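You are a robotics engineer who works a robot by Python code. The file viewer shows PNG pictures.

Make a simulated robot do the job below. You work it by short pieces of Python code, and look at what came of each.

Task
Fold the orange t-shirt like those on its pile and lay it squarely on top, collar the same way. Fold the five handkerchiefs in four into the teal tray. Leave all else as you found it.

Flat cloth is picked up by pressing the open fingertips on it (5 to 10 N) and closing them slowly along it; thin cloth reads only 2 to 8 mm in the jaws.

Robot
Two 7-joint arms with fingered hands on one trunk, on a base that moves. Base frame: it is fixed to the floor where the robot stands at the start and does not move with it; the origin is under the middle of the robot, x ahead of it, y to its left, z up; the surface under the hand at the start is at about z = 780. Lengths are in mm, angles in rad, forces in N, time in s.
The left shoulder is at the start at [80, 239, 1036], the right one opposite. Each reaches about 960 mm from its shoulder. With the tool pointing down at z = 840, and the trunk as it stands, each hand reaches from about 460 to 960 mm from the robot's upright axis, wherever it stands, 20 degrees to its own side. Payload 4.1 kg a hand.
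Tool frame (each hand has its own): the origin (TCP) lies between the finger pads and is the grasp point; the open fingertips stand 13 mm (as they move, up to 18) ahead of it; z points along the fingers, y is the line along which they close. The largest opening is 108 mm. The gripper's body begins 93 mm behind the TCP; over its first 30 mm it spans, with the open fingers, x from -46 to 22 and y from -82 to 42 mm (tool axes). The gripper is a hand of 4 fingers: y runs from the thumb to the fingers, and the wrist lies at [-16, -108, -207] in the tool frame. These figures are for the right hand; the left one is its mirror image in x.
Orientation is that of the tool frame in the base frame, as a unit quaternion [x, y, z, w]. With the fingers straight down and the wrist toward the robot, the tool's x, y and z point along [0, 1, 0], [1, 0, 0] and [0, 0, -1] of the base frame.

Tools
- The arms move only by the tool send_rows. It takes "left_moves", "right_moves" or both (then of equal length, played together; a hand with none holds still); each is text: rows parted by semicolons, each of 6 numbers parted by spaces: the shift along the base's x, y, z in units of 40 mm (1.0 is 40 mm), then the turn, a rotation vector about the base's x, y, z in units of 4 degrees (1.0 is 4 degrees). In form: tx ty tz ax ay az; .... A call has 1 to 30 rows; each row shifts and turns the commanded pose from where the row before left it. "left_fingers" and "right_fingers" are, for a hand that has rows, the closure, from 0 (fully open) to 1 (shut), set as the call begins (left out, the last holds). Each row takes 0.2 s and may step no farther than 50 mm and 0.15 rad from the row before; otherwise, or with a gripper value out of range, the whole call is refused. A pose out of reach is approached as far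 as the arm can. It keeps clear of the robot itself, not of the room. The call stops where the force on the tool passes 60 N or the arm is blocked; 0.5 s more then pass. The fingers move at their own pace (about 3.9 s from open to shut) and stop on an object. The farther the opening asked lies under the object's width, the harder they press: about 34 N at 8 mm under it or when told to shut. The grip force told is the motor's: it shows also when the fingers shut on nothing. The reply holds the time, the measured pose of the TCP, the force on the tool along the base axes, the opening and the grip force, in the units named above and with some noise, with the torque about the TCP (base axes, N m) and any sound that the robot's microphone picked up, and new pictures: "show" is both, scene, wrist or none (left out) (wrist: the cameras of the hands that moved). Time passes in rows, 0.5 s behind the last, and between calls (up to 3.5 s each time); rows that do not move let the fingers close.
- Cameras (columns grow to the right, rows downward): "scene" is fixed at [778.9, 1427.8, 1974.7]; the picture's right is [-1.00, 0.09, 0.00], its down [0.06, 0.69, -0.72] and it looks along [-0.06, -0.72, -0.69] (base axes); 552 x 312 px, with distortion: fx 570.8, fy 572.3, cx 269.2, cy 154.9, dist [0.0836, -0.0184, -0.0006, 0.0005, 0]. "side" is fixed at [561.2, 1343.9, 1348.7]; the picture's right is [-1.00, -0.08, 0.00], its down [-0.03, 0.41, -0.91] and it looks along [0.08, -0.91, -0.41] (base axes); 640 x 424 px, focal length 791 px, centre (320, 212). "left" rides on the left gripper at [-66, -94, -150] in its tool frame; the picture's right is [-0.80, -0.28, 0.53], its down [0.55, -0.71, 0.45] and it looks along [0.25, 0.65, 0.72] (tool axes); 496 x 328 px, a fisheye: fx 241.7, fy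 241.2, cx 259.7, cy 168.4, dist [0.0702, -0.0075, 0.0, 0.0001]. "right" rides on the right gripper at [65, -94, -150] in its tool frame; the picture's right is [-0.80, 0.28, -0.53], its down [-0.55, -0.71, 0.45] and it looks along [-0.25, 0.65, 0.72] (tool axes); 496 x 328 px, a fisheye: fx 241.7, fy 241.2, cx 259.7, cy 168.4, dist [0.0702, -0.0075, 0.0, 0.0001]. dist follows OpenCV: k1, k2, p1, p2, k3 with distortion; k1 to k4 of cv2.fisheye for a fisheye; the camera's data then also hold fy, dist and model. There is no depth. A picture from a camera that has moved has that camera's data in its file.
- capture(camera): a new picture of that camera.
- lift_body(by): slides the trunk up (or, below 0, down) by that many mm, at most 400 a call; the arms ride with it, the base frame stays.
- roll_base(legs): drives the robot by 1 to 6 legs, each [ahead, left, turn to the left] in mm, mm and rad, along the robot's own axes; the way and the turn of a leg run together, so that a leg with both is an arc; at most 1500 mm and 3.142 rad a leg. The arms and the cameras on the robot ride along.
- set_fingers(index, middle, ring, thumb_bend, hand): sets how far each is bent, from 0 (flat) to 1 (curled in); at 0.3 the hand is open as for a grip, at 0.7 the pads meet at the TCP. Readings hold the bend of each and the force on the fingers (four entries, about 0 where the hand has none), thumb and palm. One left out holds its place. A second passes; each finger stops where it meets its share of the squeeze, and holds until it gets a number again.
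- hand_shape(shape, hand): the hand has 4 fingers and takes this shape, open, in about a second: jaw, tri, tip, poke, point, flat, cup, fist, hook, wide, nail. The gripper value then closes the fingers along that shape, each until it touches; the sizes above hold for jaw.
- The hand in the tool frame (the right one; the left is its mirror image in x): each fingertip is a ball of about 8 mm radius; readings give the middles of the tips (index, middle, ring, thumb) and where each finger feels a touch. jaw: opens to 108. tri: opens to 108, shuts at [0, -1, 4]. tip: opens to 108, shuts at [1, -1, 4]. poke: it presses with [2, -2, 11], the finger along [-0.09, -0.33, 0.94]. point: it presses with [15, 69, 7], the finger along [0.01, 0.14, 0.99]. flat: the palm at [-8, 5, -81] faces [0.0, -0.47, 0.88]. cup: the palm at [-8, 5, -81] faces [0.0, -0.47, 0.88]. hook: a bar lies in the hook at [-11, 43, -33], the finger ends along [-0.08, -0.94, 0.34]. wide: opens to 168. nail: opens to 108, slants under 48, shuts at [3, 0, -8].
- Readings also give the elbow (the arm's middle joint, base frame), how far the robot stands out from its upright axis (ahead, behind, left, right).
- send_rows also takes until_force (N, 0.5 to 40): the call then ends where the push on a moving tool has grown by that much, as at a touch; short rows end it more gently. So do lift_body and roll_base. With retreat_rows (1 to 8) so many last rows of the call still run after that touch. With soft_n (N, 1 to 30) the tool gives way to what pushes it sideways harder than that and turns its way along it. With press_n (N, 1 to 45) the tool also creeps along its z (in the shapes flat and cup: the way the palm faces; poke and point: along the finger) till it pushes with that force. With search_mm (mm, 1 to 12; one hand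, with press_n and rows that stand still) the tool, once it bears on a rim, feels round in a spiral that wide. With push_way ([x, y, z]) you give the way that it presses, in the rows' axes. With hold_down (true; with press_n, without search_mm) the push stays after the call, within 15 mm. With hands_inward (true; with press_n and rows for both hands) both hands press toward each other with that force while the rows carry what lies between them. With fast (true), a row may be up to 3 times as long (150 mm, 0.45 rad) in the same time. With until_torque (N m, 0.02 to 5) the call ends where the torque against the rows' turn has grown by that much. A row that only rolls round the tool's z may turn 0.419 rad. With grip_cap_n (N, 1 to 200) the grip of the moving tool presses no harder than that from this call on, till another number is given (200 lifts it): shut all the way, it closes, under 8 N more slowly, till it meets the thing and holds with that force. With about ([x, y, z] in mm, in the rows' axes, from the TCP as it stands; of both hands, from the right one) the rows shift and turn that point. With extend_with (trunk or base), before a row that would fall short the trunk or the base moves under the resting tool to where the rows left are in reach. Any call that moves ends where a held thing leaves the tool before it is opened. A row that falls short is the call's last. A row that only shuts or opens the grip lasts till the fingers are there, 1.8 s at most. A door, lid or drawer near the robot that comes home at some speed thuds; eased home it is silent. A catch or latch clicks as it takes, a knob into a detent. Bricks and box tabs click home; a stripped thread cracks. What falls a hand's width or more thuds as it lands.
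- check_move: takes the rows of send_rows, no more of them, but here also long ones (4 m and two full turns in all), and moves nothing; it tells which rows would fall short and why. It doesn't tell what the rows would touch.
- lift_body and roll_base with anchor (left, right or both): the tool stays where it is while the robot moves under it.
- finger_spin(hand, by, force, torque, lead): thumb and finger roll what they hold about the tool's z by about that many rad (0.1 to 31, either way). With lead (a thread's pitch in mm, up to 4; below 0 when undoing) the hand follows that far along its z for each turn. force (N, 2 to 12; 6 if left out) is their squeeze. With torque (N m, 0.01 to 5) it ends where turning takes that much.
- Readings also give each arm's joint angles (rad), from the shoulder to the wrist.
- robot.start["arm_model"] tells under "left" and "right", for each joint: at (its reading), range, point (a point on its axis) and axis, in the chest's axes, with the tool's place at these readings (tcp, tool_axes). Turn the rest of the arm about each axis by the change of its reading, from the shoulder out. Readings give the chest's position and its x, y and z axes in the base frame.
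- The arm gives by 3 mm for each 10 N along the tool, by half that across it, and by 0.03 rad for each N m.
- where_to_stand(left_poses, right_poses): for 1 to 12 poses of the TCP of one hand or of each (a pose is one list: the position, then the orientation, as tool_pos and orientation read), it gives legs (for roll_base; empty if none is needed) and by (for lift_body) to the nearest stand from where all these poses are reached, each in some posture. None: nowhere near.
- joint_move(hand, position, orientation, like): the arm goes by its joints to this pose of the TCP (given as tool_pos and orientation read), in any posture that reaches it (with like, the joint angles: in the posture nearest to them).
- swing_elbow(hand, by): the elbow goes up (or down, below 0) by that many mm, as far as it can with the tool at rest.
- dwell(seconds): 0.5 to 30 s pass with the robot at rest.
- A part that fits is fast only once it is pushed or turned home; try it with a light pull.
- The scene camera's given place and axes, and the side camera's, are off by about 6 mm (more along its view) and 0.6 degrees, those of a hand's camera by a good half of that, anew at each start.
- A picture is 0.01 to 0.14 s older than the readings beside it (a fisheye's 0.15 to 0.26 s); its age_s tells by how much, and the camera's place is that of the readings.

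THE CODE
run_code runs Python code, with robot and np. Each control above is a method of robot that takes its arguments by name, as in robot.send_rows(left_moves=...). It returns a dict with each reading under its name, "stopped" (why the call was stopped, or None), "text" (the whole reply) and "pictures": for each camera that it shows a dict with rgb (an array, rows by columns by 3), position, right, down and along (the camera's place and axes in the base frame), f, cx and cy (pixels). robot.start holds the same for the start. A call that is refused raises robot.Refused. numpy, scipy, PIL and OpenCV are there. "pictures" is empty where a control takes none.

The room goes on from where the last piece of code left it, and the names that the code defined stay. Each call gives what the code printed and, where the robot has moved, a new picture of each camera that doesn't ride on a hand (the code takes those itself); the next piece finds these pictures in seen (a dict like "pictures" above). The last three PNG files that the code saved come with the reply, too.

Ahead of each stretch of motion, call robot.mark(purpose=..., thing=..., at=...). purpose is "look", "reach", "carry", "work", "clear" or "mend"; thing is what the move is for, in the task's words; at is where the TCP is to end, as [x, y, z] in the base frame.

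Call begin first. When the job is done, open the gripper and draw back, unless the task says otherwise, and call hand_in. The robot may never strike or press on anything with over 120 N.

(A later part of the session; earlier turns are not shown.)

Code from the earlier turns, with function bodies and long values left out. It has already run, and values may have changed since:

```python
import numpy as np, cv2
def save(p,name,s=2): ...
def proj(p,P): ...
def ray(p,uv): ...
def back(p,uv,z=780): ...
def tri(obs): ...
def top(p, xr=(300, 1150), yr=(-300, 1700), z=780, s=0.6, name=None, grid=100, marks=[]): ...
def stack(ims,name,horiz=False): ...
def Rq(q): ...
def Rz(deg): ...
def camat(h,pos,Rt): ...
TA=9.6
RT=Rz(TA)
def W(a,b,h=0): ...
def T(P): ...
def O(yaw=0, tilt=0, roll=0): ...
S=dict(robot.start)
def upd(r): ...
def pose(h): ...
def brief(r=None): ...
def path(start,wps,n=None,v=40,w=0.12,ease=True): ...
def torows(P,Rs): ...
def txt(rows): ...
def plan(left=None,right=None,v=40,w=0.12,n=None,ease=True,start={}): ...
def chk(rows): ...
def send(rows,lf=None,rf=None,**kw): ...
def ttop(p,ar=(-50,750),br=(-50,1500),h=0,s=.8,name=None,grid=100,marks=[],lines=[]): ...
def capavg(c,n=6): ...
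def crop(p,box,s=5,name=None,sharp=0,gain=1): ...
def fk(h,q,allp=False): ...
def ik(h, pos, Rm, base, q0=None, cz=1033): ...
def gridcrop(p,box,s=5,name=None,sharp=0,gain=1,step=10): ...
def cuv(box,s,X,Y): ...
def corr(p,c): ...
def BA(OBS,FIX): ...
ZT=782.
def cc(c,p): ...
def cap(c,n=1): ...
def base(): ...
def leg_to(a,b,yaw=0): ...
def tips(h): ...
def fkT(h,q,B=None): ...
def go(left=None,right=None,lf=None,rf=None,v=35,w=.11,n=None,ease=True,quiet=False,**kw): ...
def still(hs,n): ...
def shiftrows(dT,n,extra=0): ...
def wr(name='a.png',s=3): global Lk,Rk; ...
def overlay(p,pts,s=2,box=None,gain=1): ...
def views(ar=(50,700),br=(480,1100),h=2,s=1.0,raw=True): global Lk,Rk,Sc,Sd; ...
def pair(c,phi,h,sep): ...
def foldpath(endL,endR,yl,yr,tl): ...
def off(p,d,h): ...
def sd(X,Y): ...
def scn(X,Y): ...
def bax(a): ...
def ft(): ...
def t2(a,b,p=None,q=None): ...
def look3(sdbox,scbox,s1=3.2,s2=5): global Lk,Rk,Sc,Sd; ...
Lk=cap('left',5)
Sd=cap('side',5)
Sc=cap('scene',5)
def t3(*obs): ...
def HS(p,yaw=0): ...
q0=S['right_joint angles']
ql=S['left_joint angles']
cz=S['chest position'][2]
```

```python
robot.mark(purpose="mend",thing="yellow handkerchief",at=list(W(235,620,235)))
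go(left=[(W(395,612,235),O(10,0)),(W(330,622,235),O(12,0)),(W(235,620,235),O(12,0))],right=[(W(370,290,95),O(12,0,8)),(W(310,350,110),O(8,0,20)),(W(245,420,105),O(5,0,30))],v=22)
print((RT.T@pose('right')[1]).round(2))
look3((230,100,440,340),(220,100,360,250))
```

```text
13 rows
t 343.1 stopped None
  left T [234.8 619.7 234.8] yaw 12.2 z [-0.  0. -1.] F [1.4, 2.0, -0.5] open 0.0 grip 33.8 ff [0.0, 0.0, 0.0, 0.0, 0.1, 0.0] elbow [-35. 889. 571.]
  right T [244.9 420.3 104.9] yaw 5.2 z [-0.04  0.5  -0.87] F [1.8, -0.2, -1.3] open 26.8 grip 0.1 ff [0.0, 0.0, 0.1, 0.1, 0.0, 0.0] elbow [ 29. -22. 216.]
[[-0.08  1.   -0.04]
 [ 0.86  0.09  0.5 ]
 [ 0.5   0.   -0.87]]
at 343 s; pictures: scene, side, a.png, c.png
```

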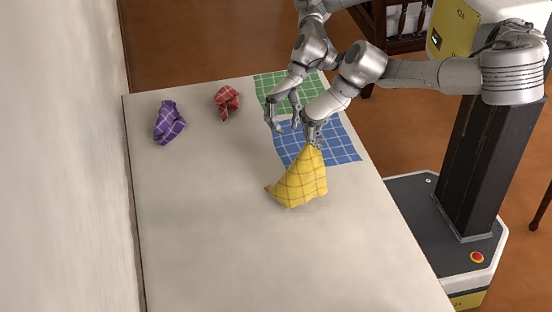

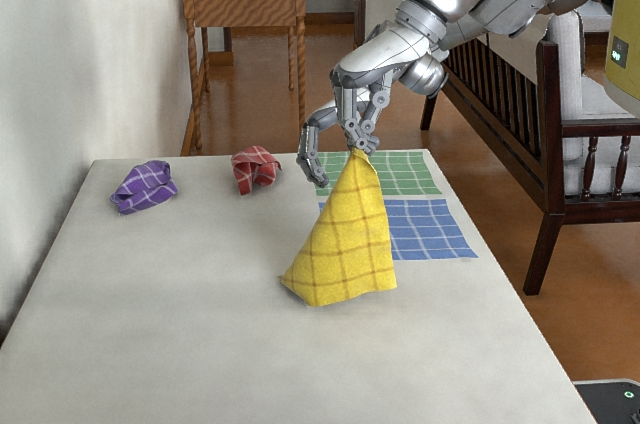

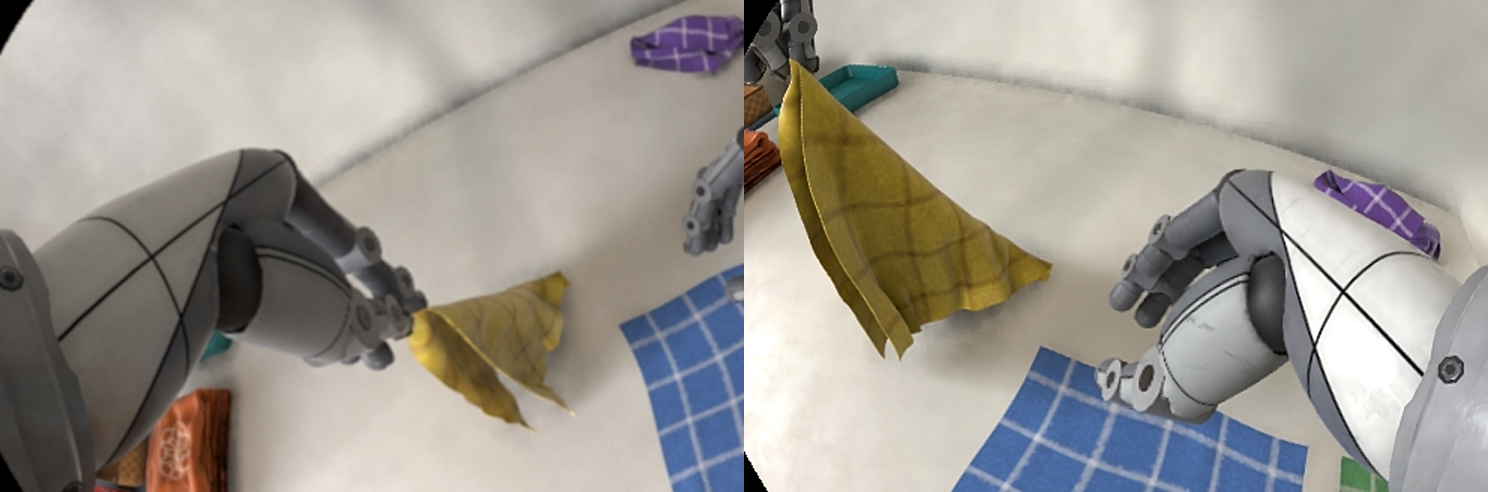

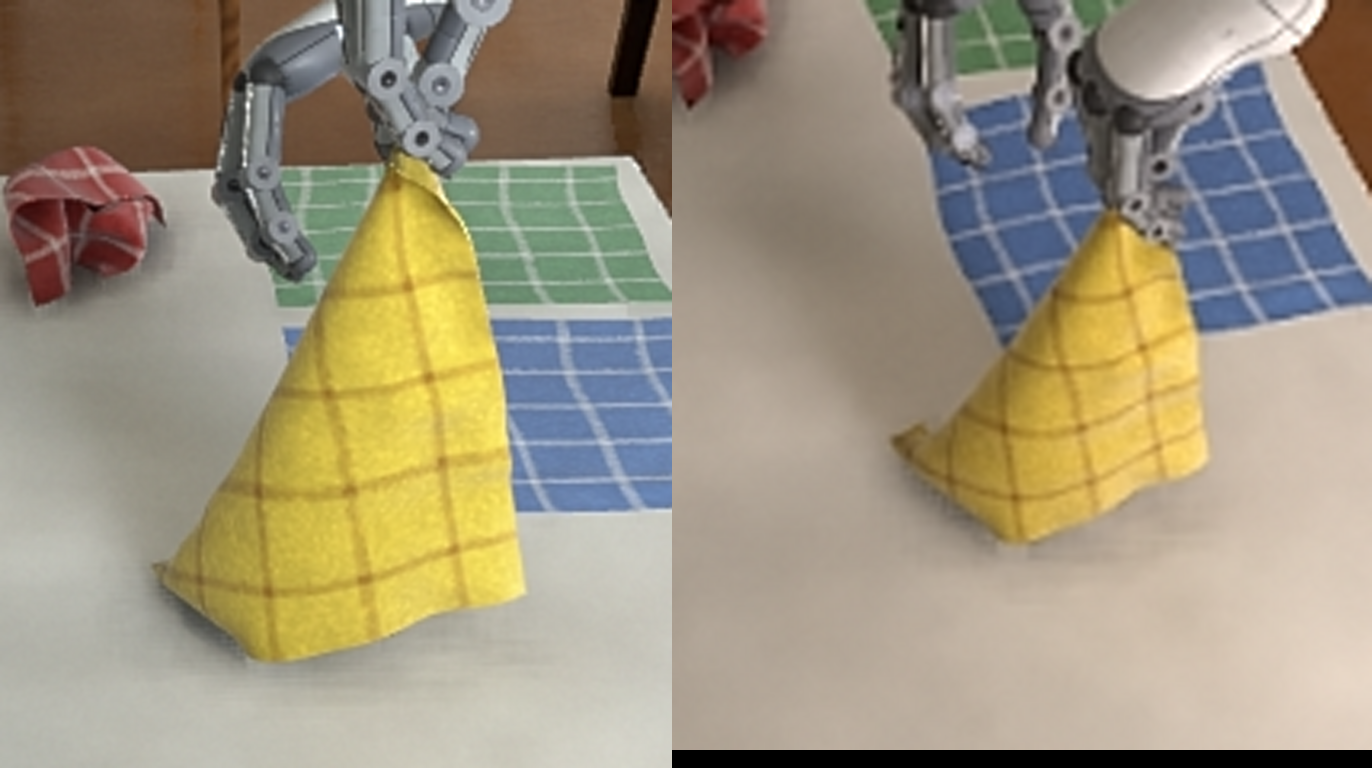

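```python
Lk=cap('left',5);Rk=cap('right',5)
stack([gridcrop(Lk,(300,215,400,295),8),gridcrop(Rk,(50,170,140,250),8,gain=1.6)],'a.png',True)
```

```text
at 344 s; pictures: a.png
```

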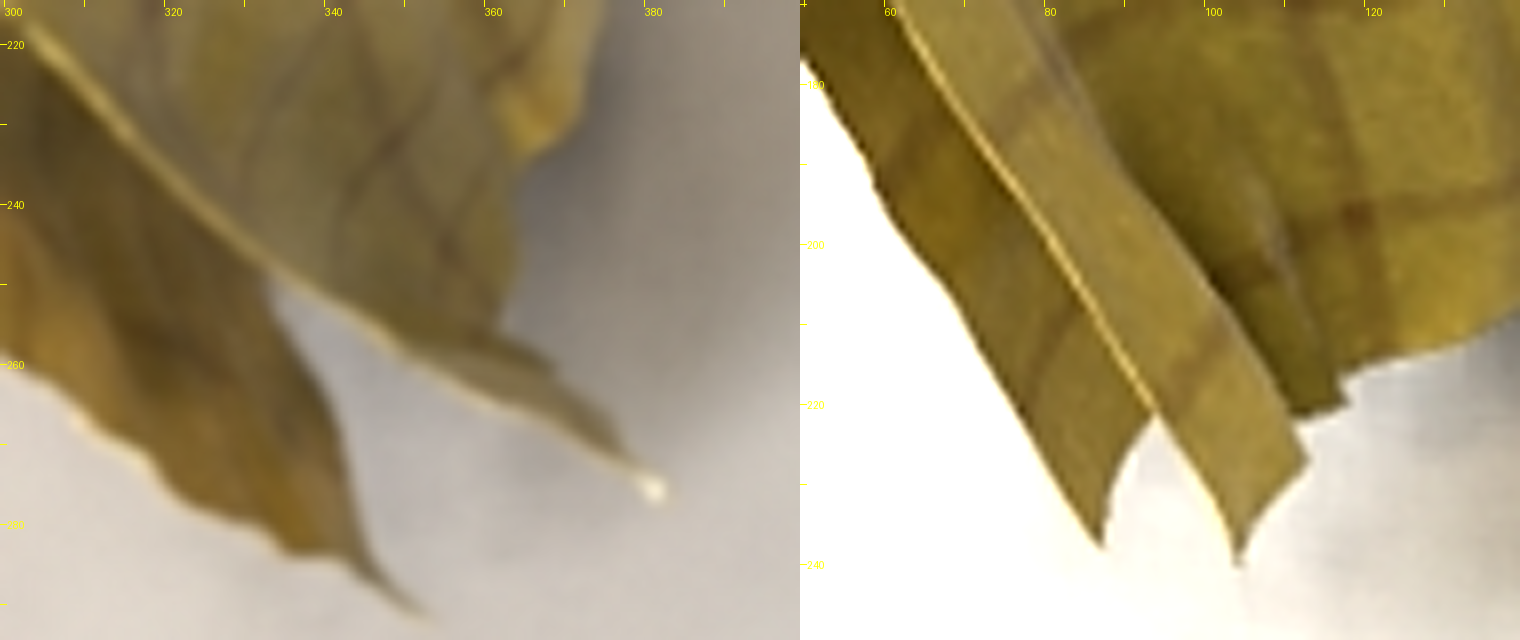

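```python
print('C2',t2((382,276.5),(104.3,240)),'C4',t2((353,291.5),(87.3,238)))
def epi(pa,ua,pb,poly):
    best=None
    poly=np.array(poly,float)
    for i in range(len(poly)-1):
        for s in np.linspace(0,1,25):
            u=poly[i]*(1-s)+poly[i+1]*s; P,e=tri([(pa,ua),(pb,u)])
            if best is None or e[0]<best[0]: best=(e[0],T(P).round(1).tolist(),u.round(1).tolist())
    return best
edge=[(382,276.5),(366,267),(350,258),(333,247),(315,230),(303,218)]
for u in [(94,221),(73,188),(62,171)]: print('edge',epi(Rk,u,Lk,edge))
bot=[(382,276.5),(376,267),(368,260),(361,256),(364,247),(364,236),(372,228)]
for u in [(113,227),(118,220),(117,217),(132,212)]: print('bot',epi(Rk,u,Lk,bot))
```

```text
C2 ([186.8, 562.9, 49.6], 1.2) C4 ([180.7, 609.7, 18.5], 0.9)
edge (0.04676114805584806, [191.7, 566.3, 76.8], [376.0, 272.9])
edge (0.09962959808058837, [197.1, 571.3, 120.0], [364.7, 266.2])
edge (0.10403026217260489, [198.5, 572.8, 140.0], [359.3, 263.2])
bot (0.007082614607334204, [203.5, 567.9, 44.9], [375.3, 266.4])
bot (0.014902799672383329, [215.5, 575.5, 35.8], [368.3, 260.3])
bot (0.019808966532029782, [217.2, 577.1, 38.8], [366.5, 259.2])
bot (0.048922670212512884, [237.4, 578.7, 19.7], [363.8, 247.8])
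at 344 s; pictures: none, as the robot has not moved
```

```python
RG=O(-35,0,48); G=W(197,567,58); zg=RG[:,2]
print((RT.T@RG).round(2))
robot.mark(purpose="mend",thing="yellow handkerchief",at=list(G))
go(right=[(W(195,490,105),O(-20,0,42)),(G-zg*38,RG)],rf=.74,v=25)
Lk=cap('left',4);Rk=cap('right',4)
stack([gridcrop(Lk,(300,200,440,310),6),gridcrop(Rk,(140,130,280,240),6,gain=1.3)],'a.png',True)
print(S['right_joint angles'])
```

```text
[[ 0.38  0.82  0.43]
 [ 0.55 -0.57  0.61]
 [ 0.74  0.   -0.67]]
9 rows
t 346.8 stopped None
  left T [234.8 620.1 234.7] yaw 12.2 z [-0.  0. -1.] F [1.0, 1.8, -1.1] open 0.0 grip 33.9 ff [0.1, 0.0, 0.1, 0.0, 0.0, 0.0] elbow [-34. 888. 571.]
  right T [180.7 544.3  83. ] yaw -35.0 z [ 0.43  0.61 -0.67] F [2.0, -0.1, -0.6] open 28.2 grip 0.1 ff [0.1, 0.0, 0.0, 0.0, 0.0, 0.0] elbow [-31. 160.  84.]
[0.668, 0.126, -1.276, 1.929, -0.319, -1.67, 2.354]
at 347 s; pictures: scene, side, a.png
```

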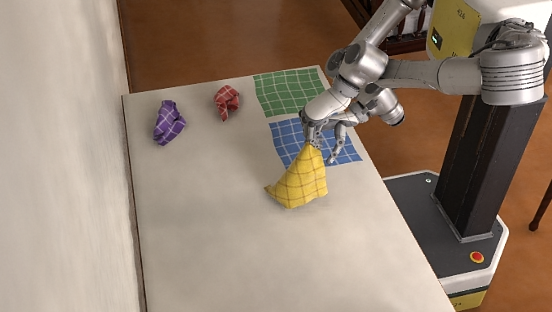

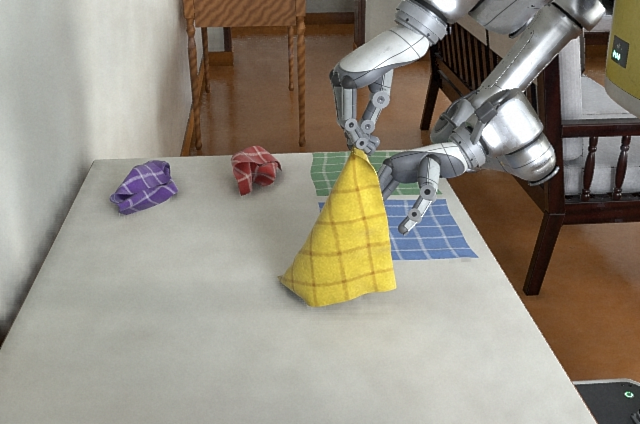

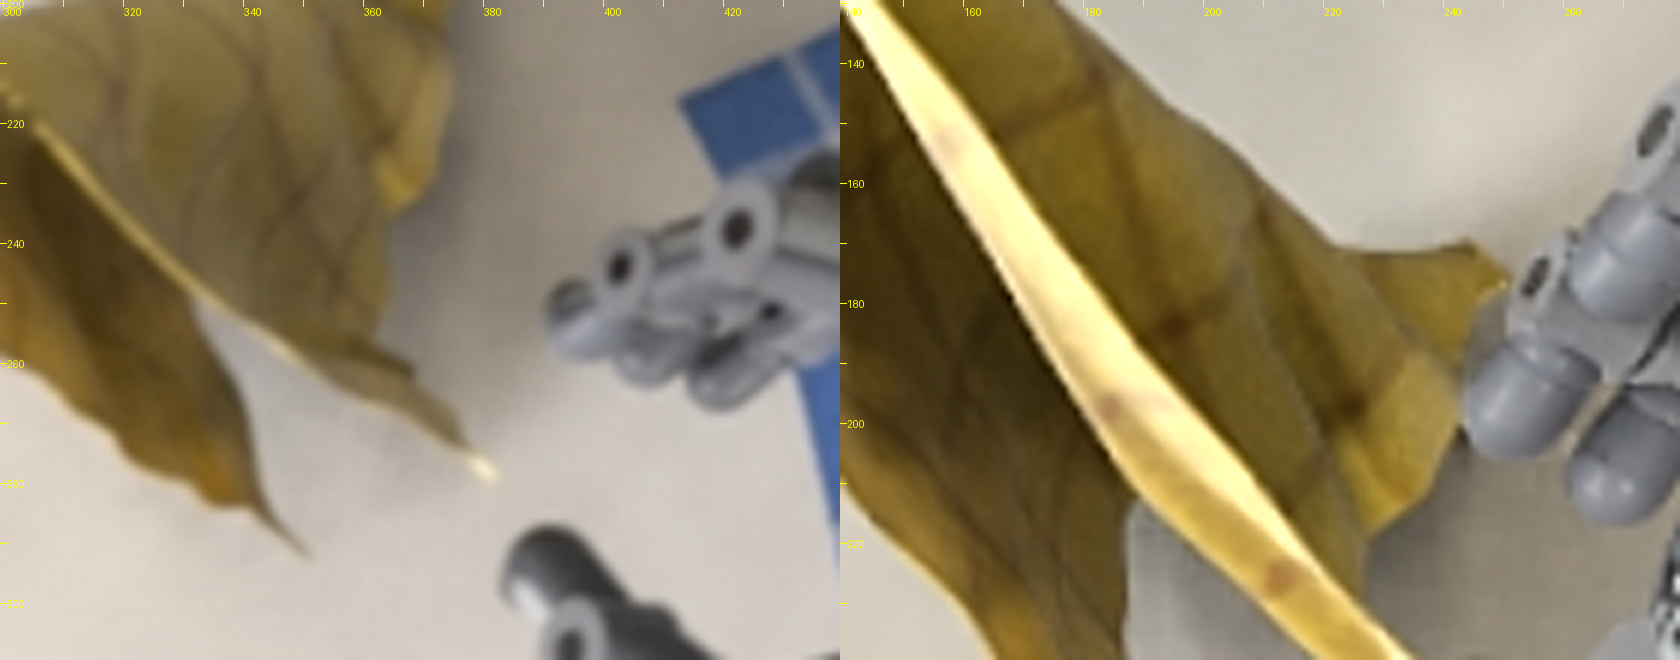

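```python
r=upd(robot.swing_elbow(hand='right',by=70)); brief(r); print(S['right_joint angles'])
go(right=[(G+zg*1,RG)],n=4)
Lk=cap('left',4);Rk=cap('right',4)
stack([gridcrop(Lk,(300,200,440,310),6),gridcrop(Rk,(170,160,310,270),6,gain=1.3)],'a.png',True)
```

```text
t 348.1 stopped None
  left T [234.6 620.2 234.7] yaw 12.2 z [-0.  0. -1.] F [0.6, 1.3, -1.1] open 0.0 grip 33.6 ff [0.0, 0.0, 0.1, 0.0, 0.1, 0.1] elbow [-34. 889. 572.]
  right T [180.7 544.7  83.3] yaw -35.0 z [ 0.43  0.61 -0.67] F [1.4, -0.1, -1.1] open 28.2 grip 0.2 ff [0.0, 0.1, 0.0, 0.1, 0.0, 0.1] elbow [ 40. 141. 157.]
[0.923, 0.234, -1.489, 1.976, -0.115, -1.728, 2.677]
4 rows
t 350.2 stopped None
  left T [234.8 620.2 234.7] yaw 12.2 z [-0.  0. -1.] F [0.6, 1.5, -1.1] open 0.0 grip 34.4 ff [0.1, 0.1, 0.0, 0.0, 0.0, 0.0] elbow [-34. 889. 571.]
  right T [198.6 567.4  56.9] yaw -34.9 z [ 0.42  0.61 -0.67] F [1.1, -2.8, -0.7] open 28.2 grip 0.0 ff [0.0, 0.0, 0.0, 0.0, 0.0, 0.0] elbow [ 28. 160. 141.]
at 350 s; pictures: scene, side, a.png
```

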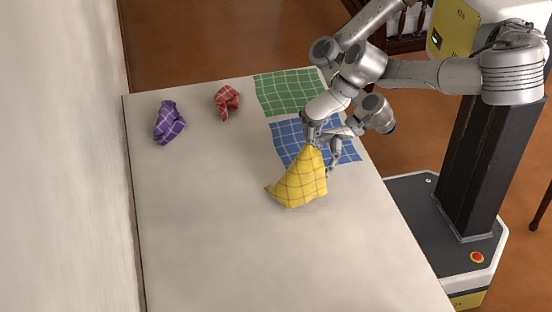

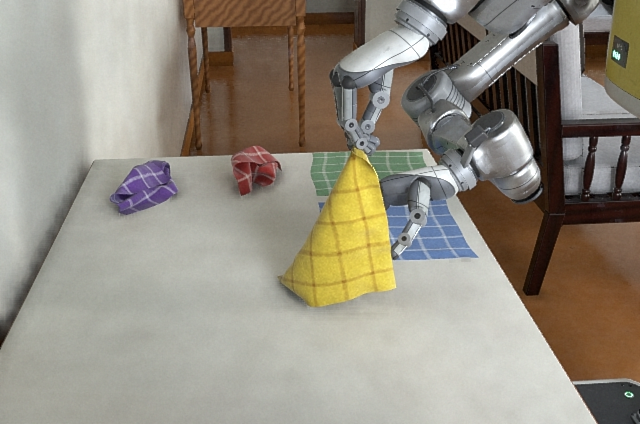

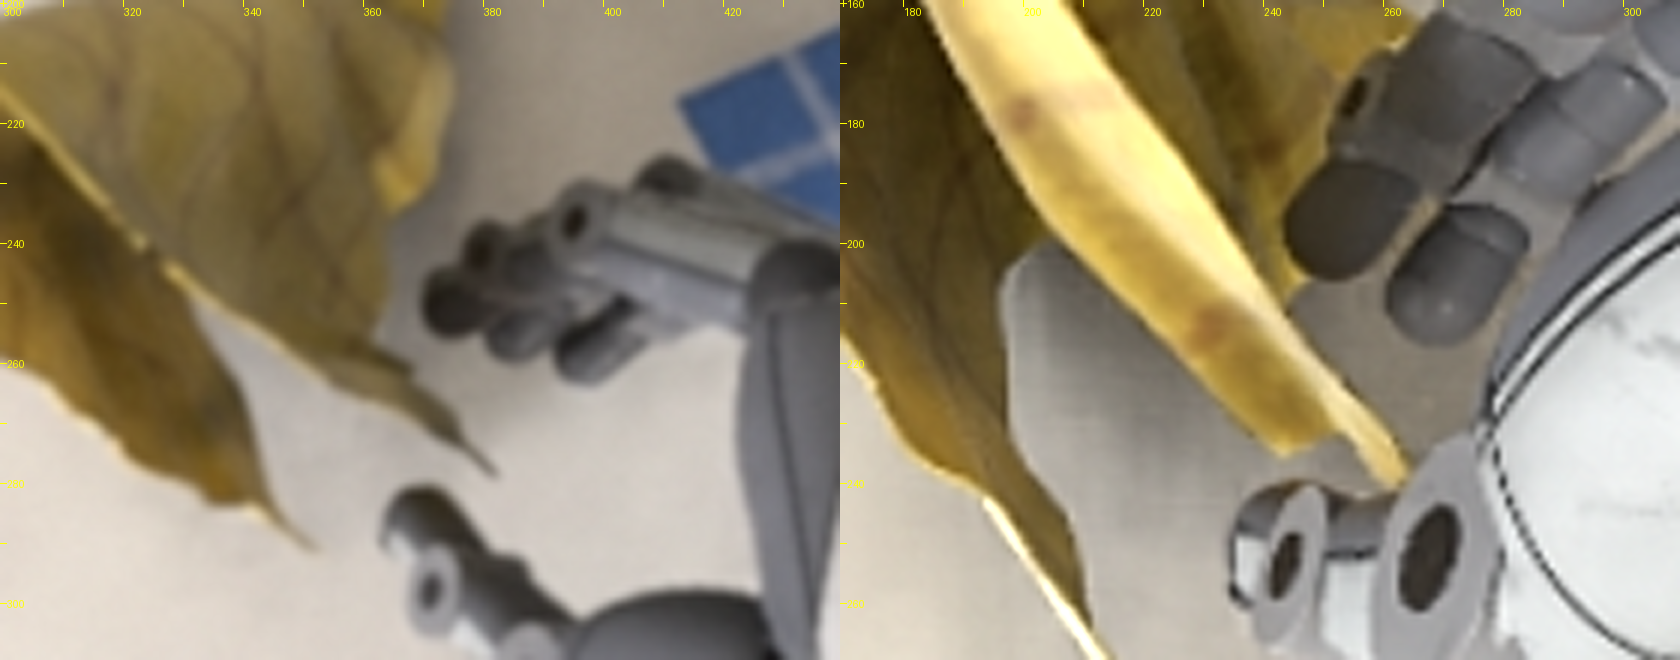

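```python
r=send(still(['right'],6),rf=1); brief(r); ft()
wr('b.png')
L=[(W(238,630,245),O(8,0)),(W(250,660,258),O(0,0)),(W(265,688,262),O(-8,0))]
R=[(W(200,535,105),O(-28,0,42)),(W(228,497,185),O(-12,0,25)),(W(265,493,262),O(5,0,5))]
robot.mark(purpose="mend",thing="yellow handkerchief",at=list(W(265,493,262)))
go(L,R,v=22); ft()
look3((230,60,440,340),(220,60,360,250),2.8,4.1)
```

```text
t 353.5 stopped None
  left T [234.8 620.2 234.7] yaw 12.2 z [-0.  0. -1.] F [0.6, 1.4, -1.1] open 0.0 grip 34.1 ff [0.0, 0.0, 0.0, 0.0, 0.0, 0.0] elbow [-34. 889. 571.]
  right T [198.6 567.4  56.9] yaw -34.9 z [ 0.42  0.61 -0.67] F [1.0, -2.3, -0.3] open 0.0 grip 33.9 ff [0.0, 0.1, 0.1, 0.0, 0.1, 0.0] elbow [ 28. 160. 141.]
['left_fingertips: [[-12.3, 6.6, 6.3], [11.0, -12.0, -1.8], [27.1, 0.4, 0.1], [-3.3, 1.6, 2.1]]', 'right_fingertips: [[9.3, 4.0, 4.9], [-9.6, 0.4, 3.8], [-26.7, 0.8, 0.6], [2.2, -3.9, 3.1]]']
13 rows
t 357.6 stopped None
  left T [264.8 688.  261.7] yaw -8.1 z [-0.01 -0.   -1.  ] F [0.3, -0.1, 0.0] open 0.0 grip 33.7 ff [0.0, 0.1, 0.0, 0.1, 0.0, 0.1] elbow [-95. 934. 564.]
  right T [265.  492.7 261.6] yaw 5.0 z [-0.01  0.09 -1.  ] F [1.6, -0.9, 0.2] open 0.0 grip 34.2 ff [0.0, 0.1, 0.1, 0.0, 0.0, 0.0] elbow [122. 113. 390.]
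['left_fingertips: [[-14.7, 9.3, 6.0], [11.0, -12.0, -1.8], [27.1, 0.4, 0.1], [-3.7, 6.0, 0.4]]', 'right_fingertips: [[9.6, 5.0, 6.1], [-10.2, -1.0, 3.0], [-26.7, 0.8, 0.6], [2.0, -2.9, 3.4]]']
at 358 s; pictures: scene, side, b.png, a.png, c.png
```

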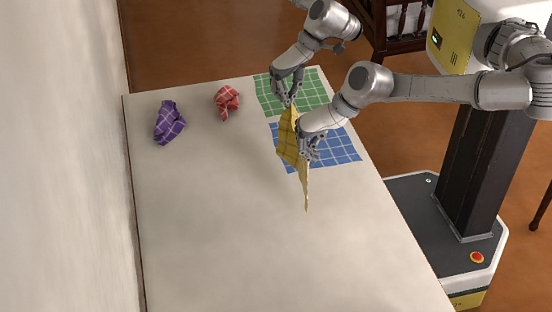

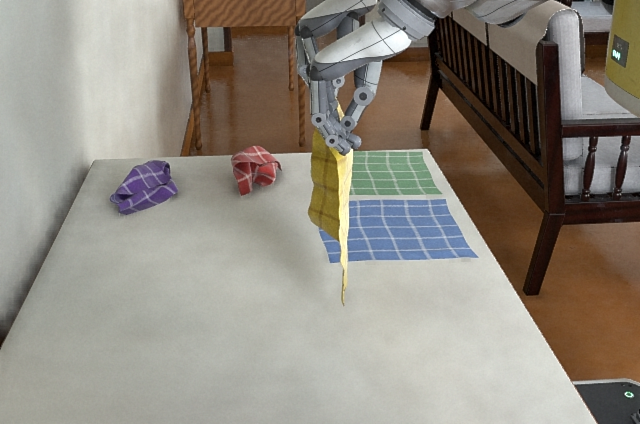

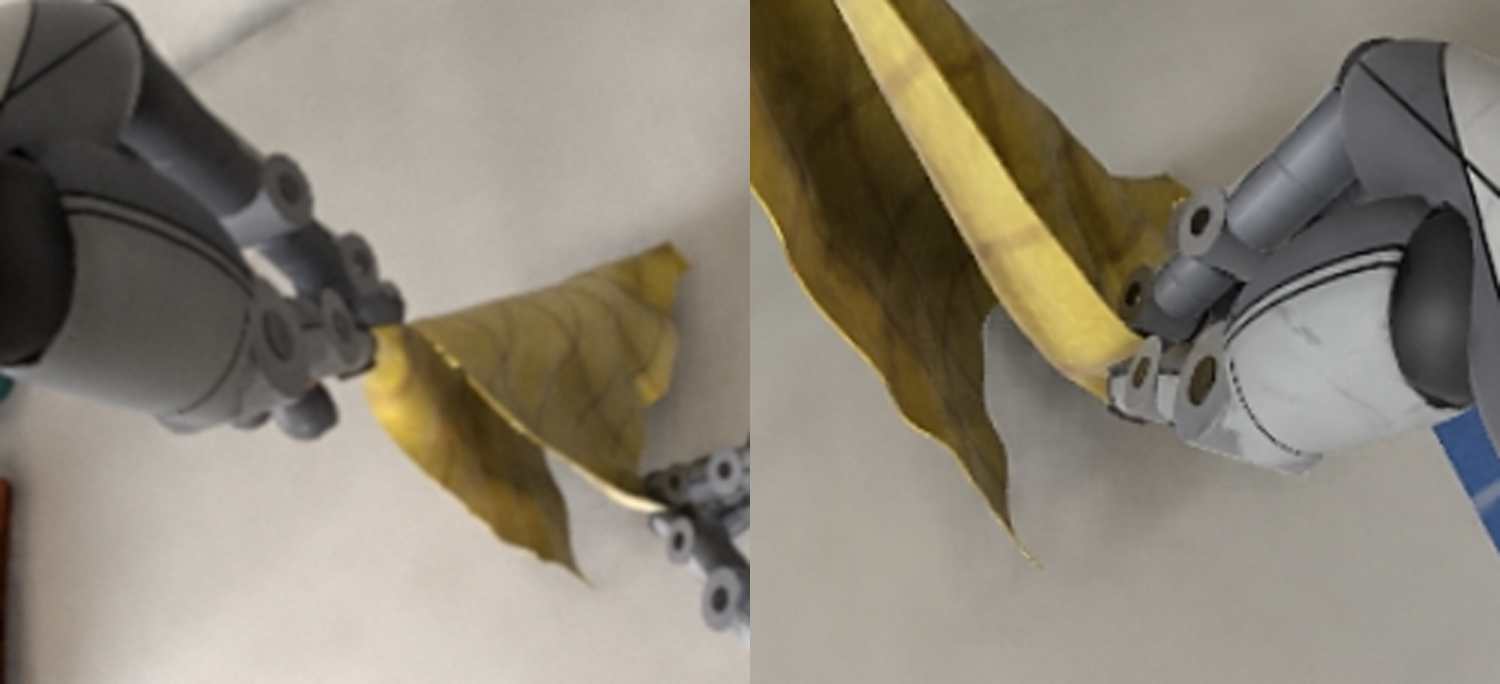

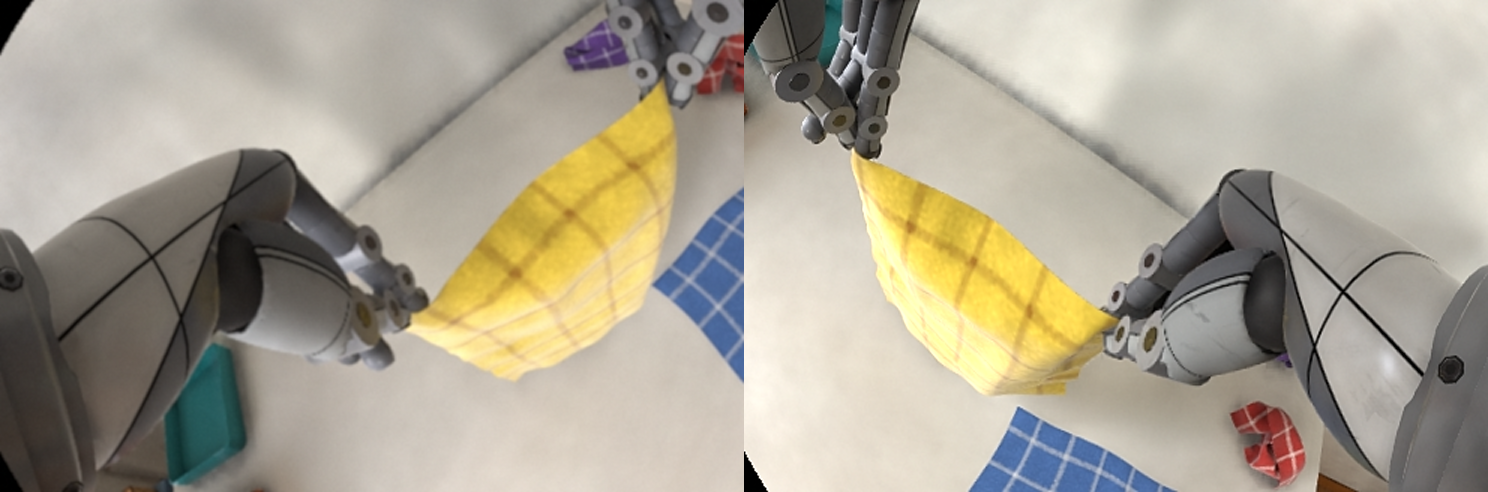

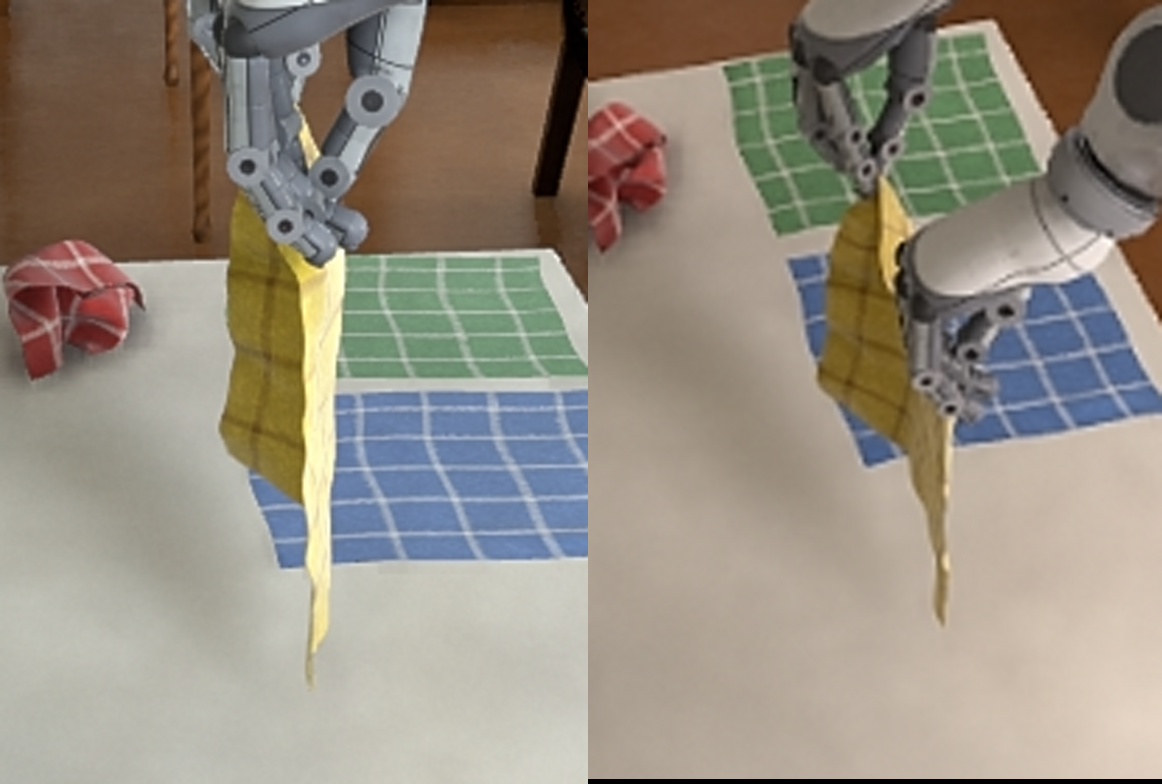

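```python
robot.mark(purpose="work",thing="yellow handkerchief",at=list(W(300,700,18)))
pts=[(272,230),(312,205),(360,178),(405,138)]
L=[(W(a,700,h),O(-7,0)) for a,h in pts]; R=[(W(a,492,h),O(5,0,2)) for a,h in pts]
go(L,R,v=22); ft()
views((230,520),(440,760),1,1.6)
crop(Sd,(150,150,400,350),4,'c.png')
```

```text
11 rows
t 360.6 stopped None
  left T [404.4 699.5 138.2] yaw -7.2 z [ 0.  0. -1.] F [0.2, 0.1, -0.4] open 0.0 grip 33.8 ff [0.0, 0.0, 0.0, 0.1, 0.0, 0.0] elbow [ 20. 871. 499.]
  right T [404.3 491.7 137.9] yaw 5.0 z [-0.    0.03 -1.  ] F [1.3, 0.4, -0.7] open 0.0 grip 34.1 ff [0.1, 0.1, 0.0, 0.0, 0.0, 0.1] elbow [119. 163. 338.]
['left_fingertips: [[-14.7, 9.3, 6.0], [11.0, -12.0, -1.8], [27.1, 0.4, 0.1], [-3.7, 6.0, 0.4]]', 'right_fingertips: [[9.6, 5.0, 6.1], [-10.2, -1.0, 3.0], [-26.7, 0.8, 0.6], [2.0, -2.9, 3.4]]']
at 361 s; pictures: scene, side, a.png, b.png, c.png
```

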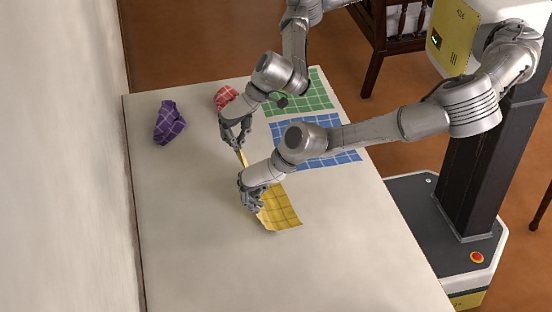

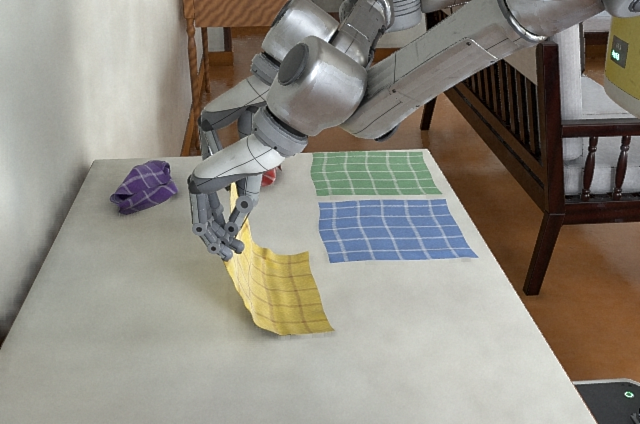

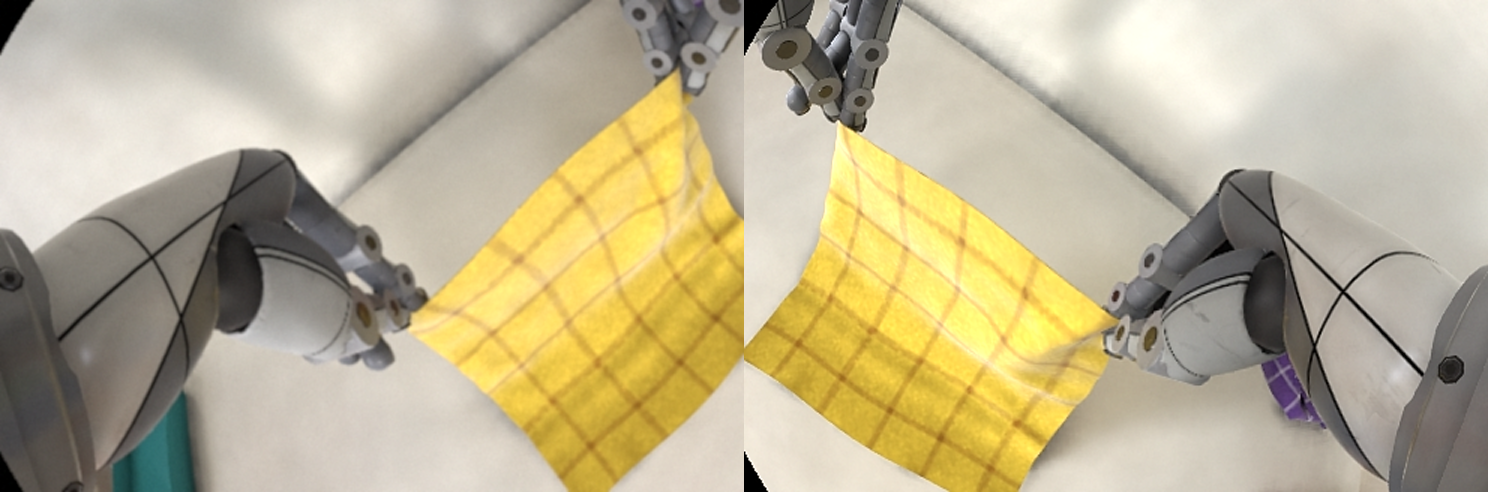

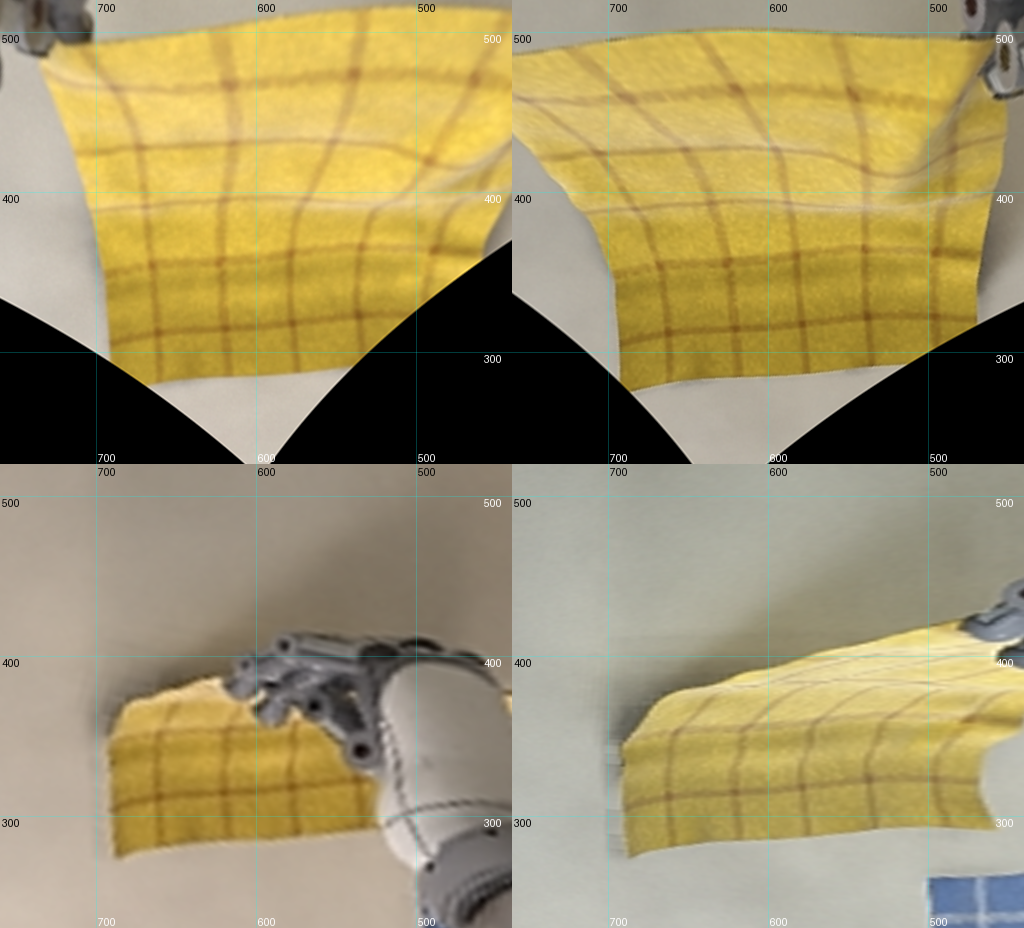

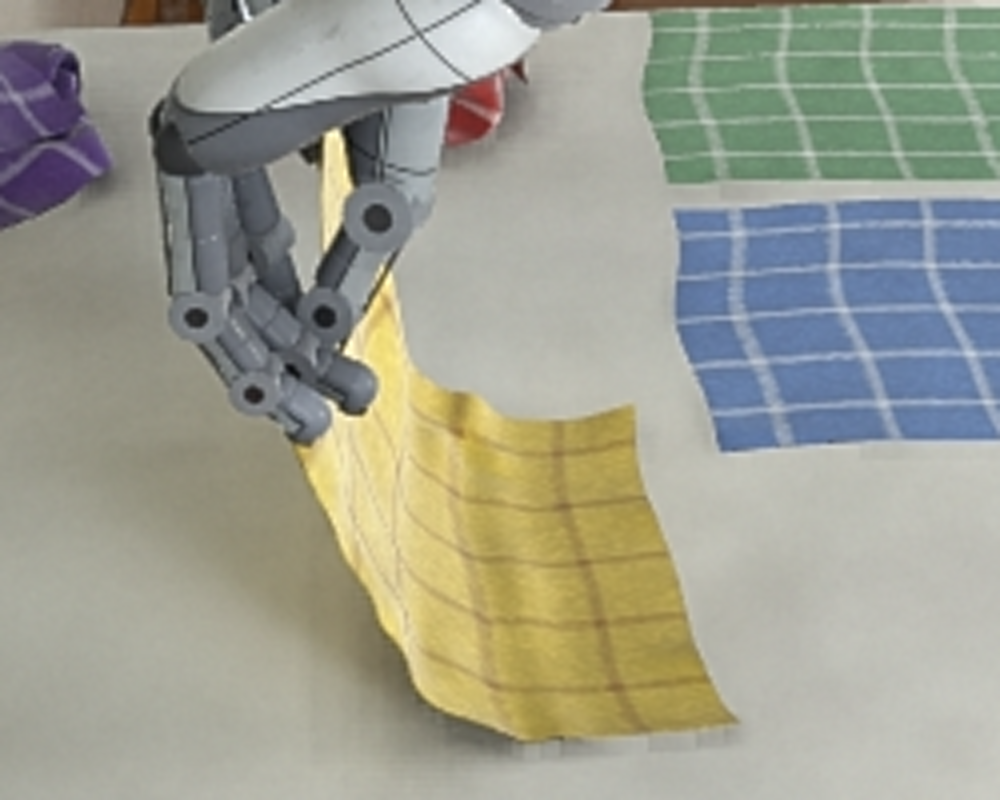

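```python
L=[(W(398,703,112),O(-6,0)),(W(362,702,88),O(-5,8)),(W(305,698,52),O(-4,18)),(W(270,696,24),O(-4,24))]
R=[(W(412,486,108),O(7,0)),(W(382,481,84),O(8,8)),(W(330,477,50),O(9,18)),(W(297,475,23),O(9,24))]
go(L,R,v=20); ft()
views((230,520),(440,760),2,1.6)
crop(Sd,(150,150,400,350),4,'c.png')
```

```text
11 rows
t 363.8 stopped None
  left T [270.1 693.5  25. ] yaw -3.7 z [ 0.41 -0.03 -0.91] F [0.2, -6.6, -1.2] open 0.0 grip 34.0 ff [0.1, 0.0, 0.0, 0.0, 0.0, 0.0] elbow [-77. 961. 341.]
  right T [296.  477.5  23.1] yaw 9.3 z [ 0.4   0.07 -0.91] F [-0.5, 4.8, -0.2] open 0.0 grip 33.7 ff [0.1, 0.1, 0.0, 0.1, 0.1, 0.0] elbow [ 73.  98. 215.]
['left_fingertips: [[-15.4, 11.2, 7.3], [11.0, -12.0, -1.8], [27.1, 0.4, 0.1], [-5.3, 10.1, -1.8]]', 'right_fingertips: [[9.6, 5.0, 6.1], [-10.2, -1.0, 3.0], [-26.7, 0.8, 0.6], [2.0, -2.9, 3.4]]']
at 364 s; pictures: scene, side, a.png, b.png, c.png
```

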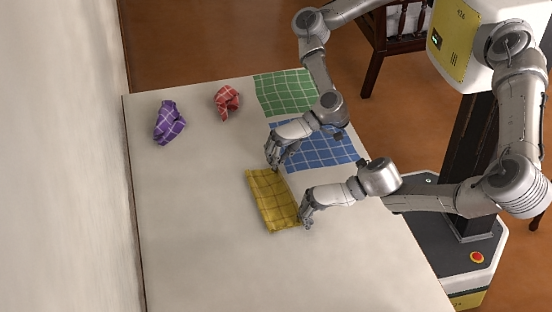

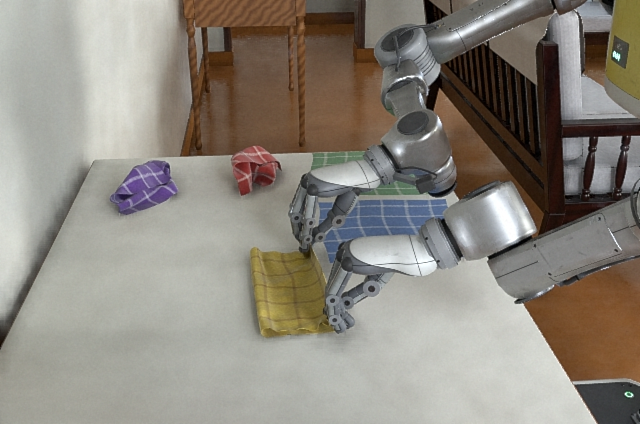

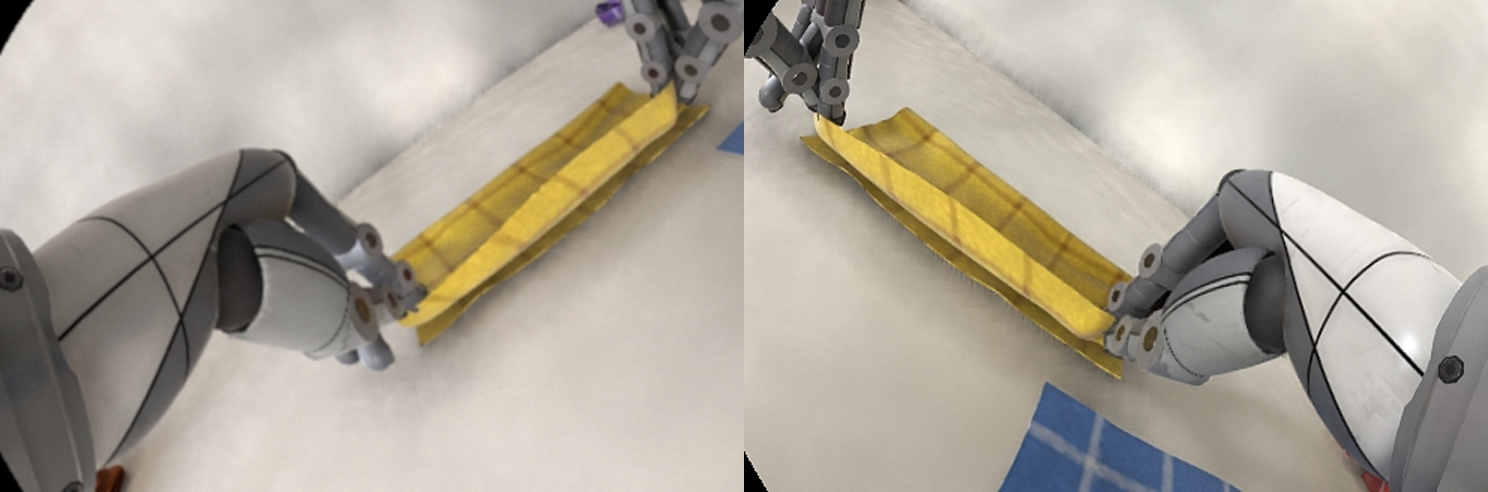

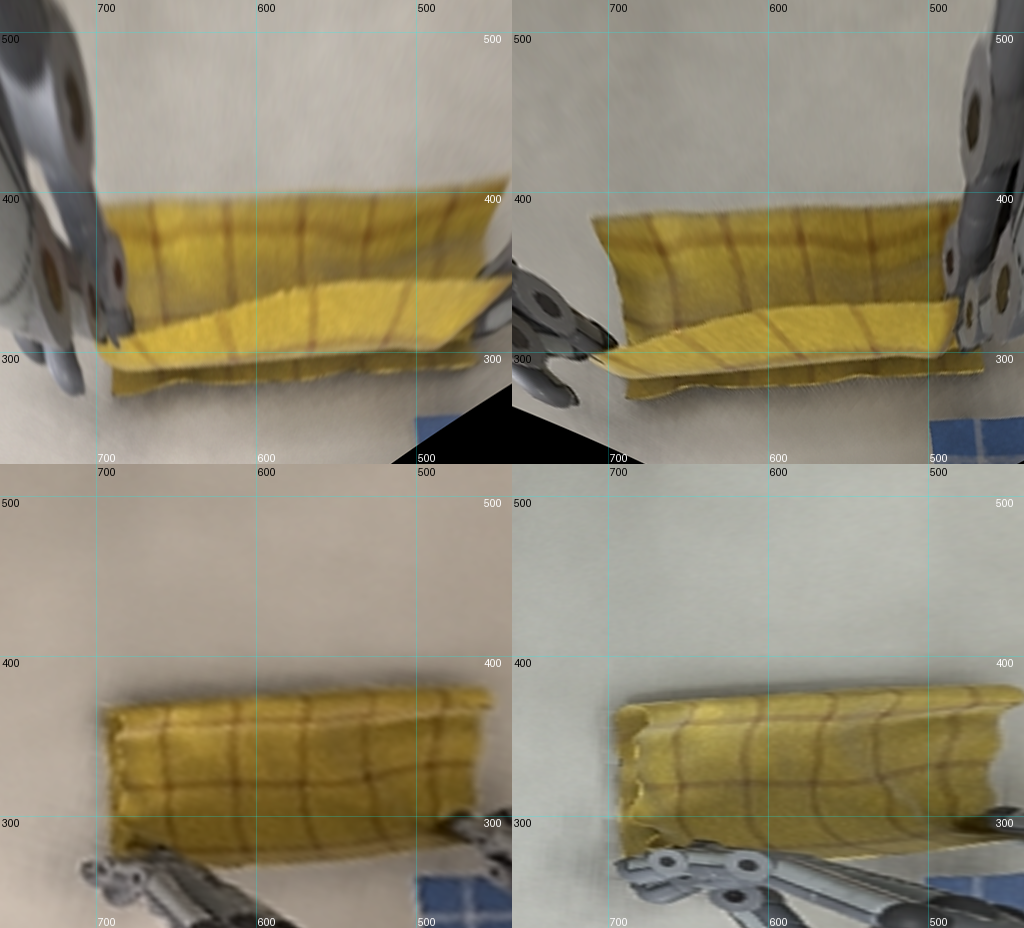

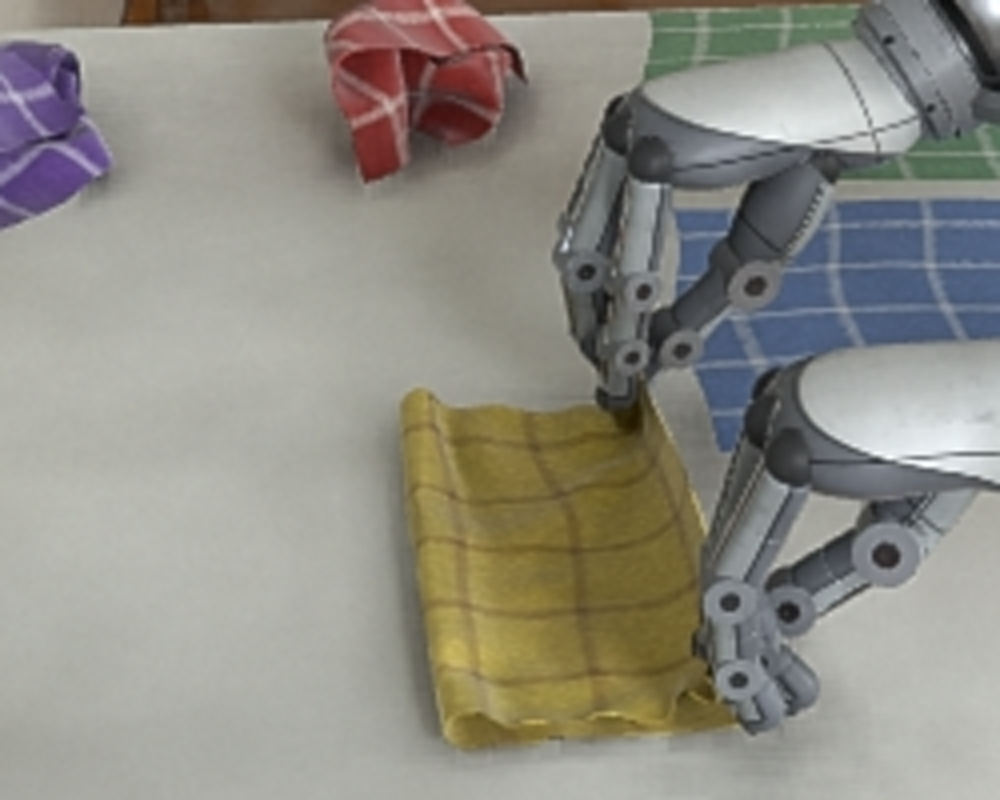

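```python
L=[(W(300,689,62),O(-4,20)),(W(358,693,96),O(-4,10)),(W(338,692,66),O(-4,20)),(W(287,689,24),O(-4,32))]
R=[(W(324,479,60),O(9,20)),(W(378,484,94),O(9,10)),(W(360,482,64),O(9,20)),(W(313,478,23),O(9,32))]
go(L,R,v=22); ft()
views((230,520),(440,760),2,1.6)
crop(Sd,(150,150,400,350),4,'c.png')
```

```text
12 rows
t 366.8 stopped None
  left T [287.6 690.5  23.3] yaw -3.9 z [ 0.53 -0.03 -0.85] F [0.6, -3.8, 0.3] open 0.0 grip 33.8 ff [0.0, 0.0, 0.1, 0.0, 0.0, 0.1] elbow [-80. 958. 311.]
  right T [313.9 476.6  22.3] yaw 9.0 z [ 0.52  0.07 -0.85] F [0.6, 3.5, -2.8] open 0.0 grip 34.0 ff [0.0, 0.0, 0.0, 0.0, 0.1, 0.0] elbow [ 67. 101. 202.]
['left_fingertips: [[-13.9, 10.4, 6.4], [11.0, -12.0, -1.8], [27.1, 0.4, 0.1], [-5.1, 10.6, -1.7]]', 'right_fingertips: [[9.6, 5.0, 6.1], [-10.2, -1.0, 3.0], [-26.7, 0.8, 0.6], [2.0, -2.9, 3.4]]']
at 367 s; pictures: scene, side, a.png, b.png, c.png
```

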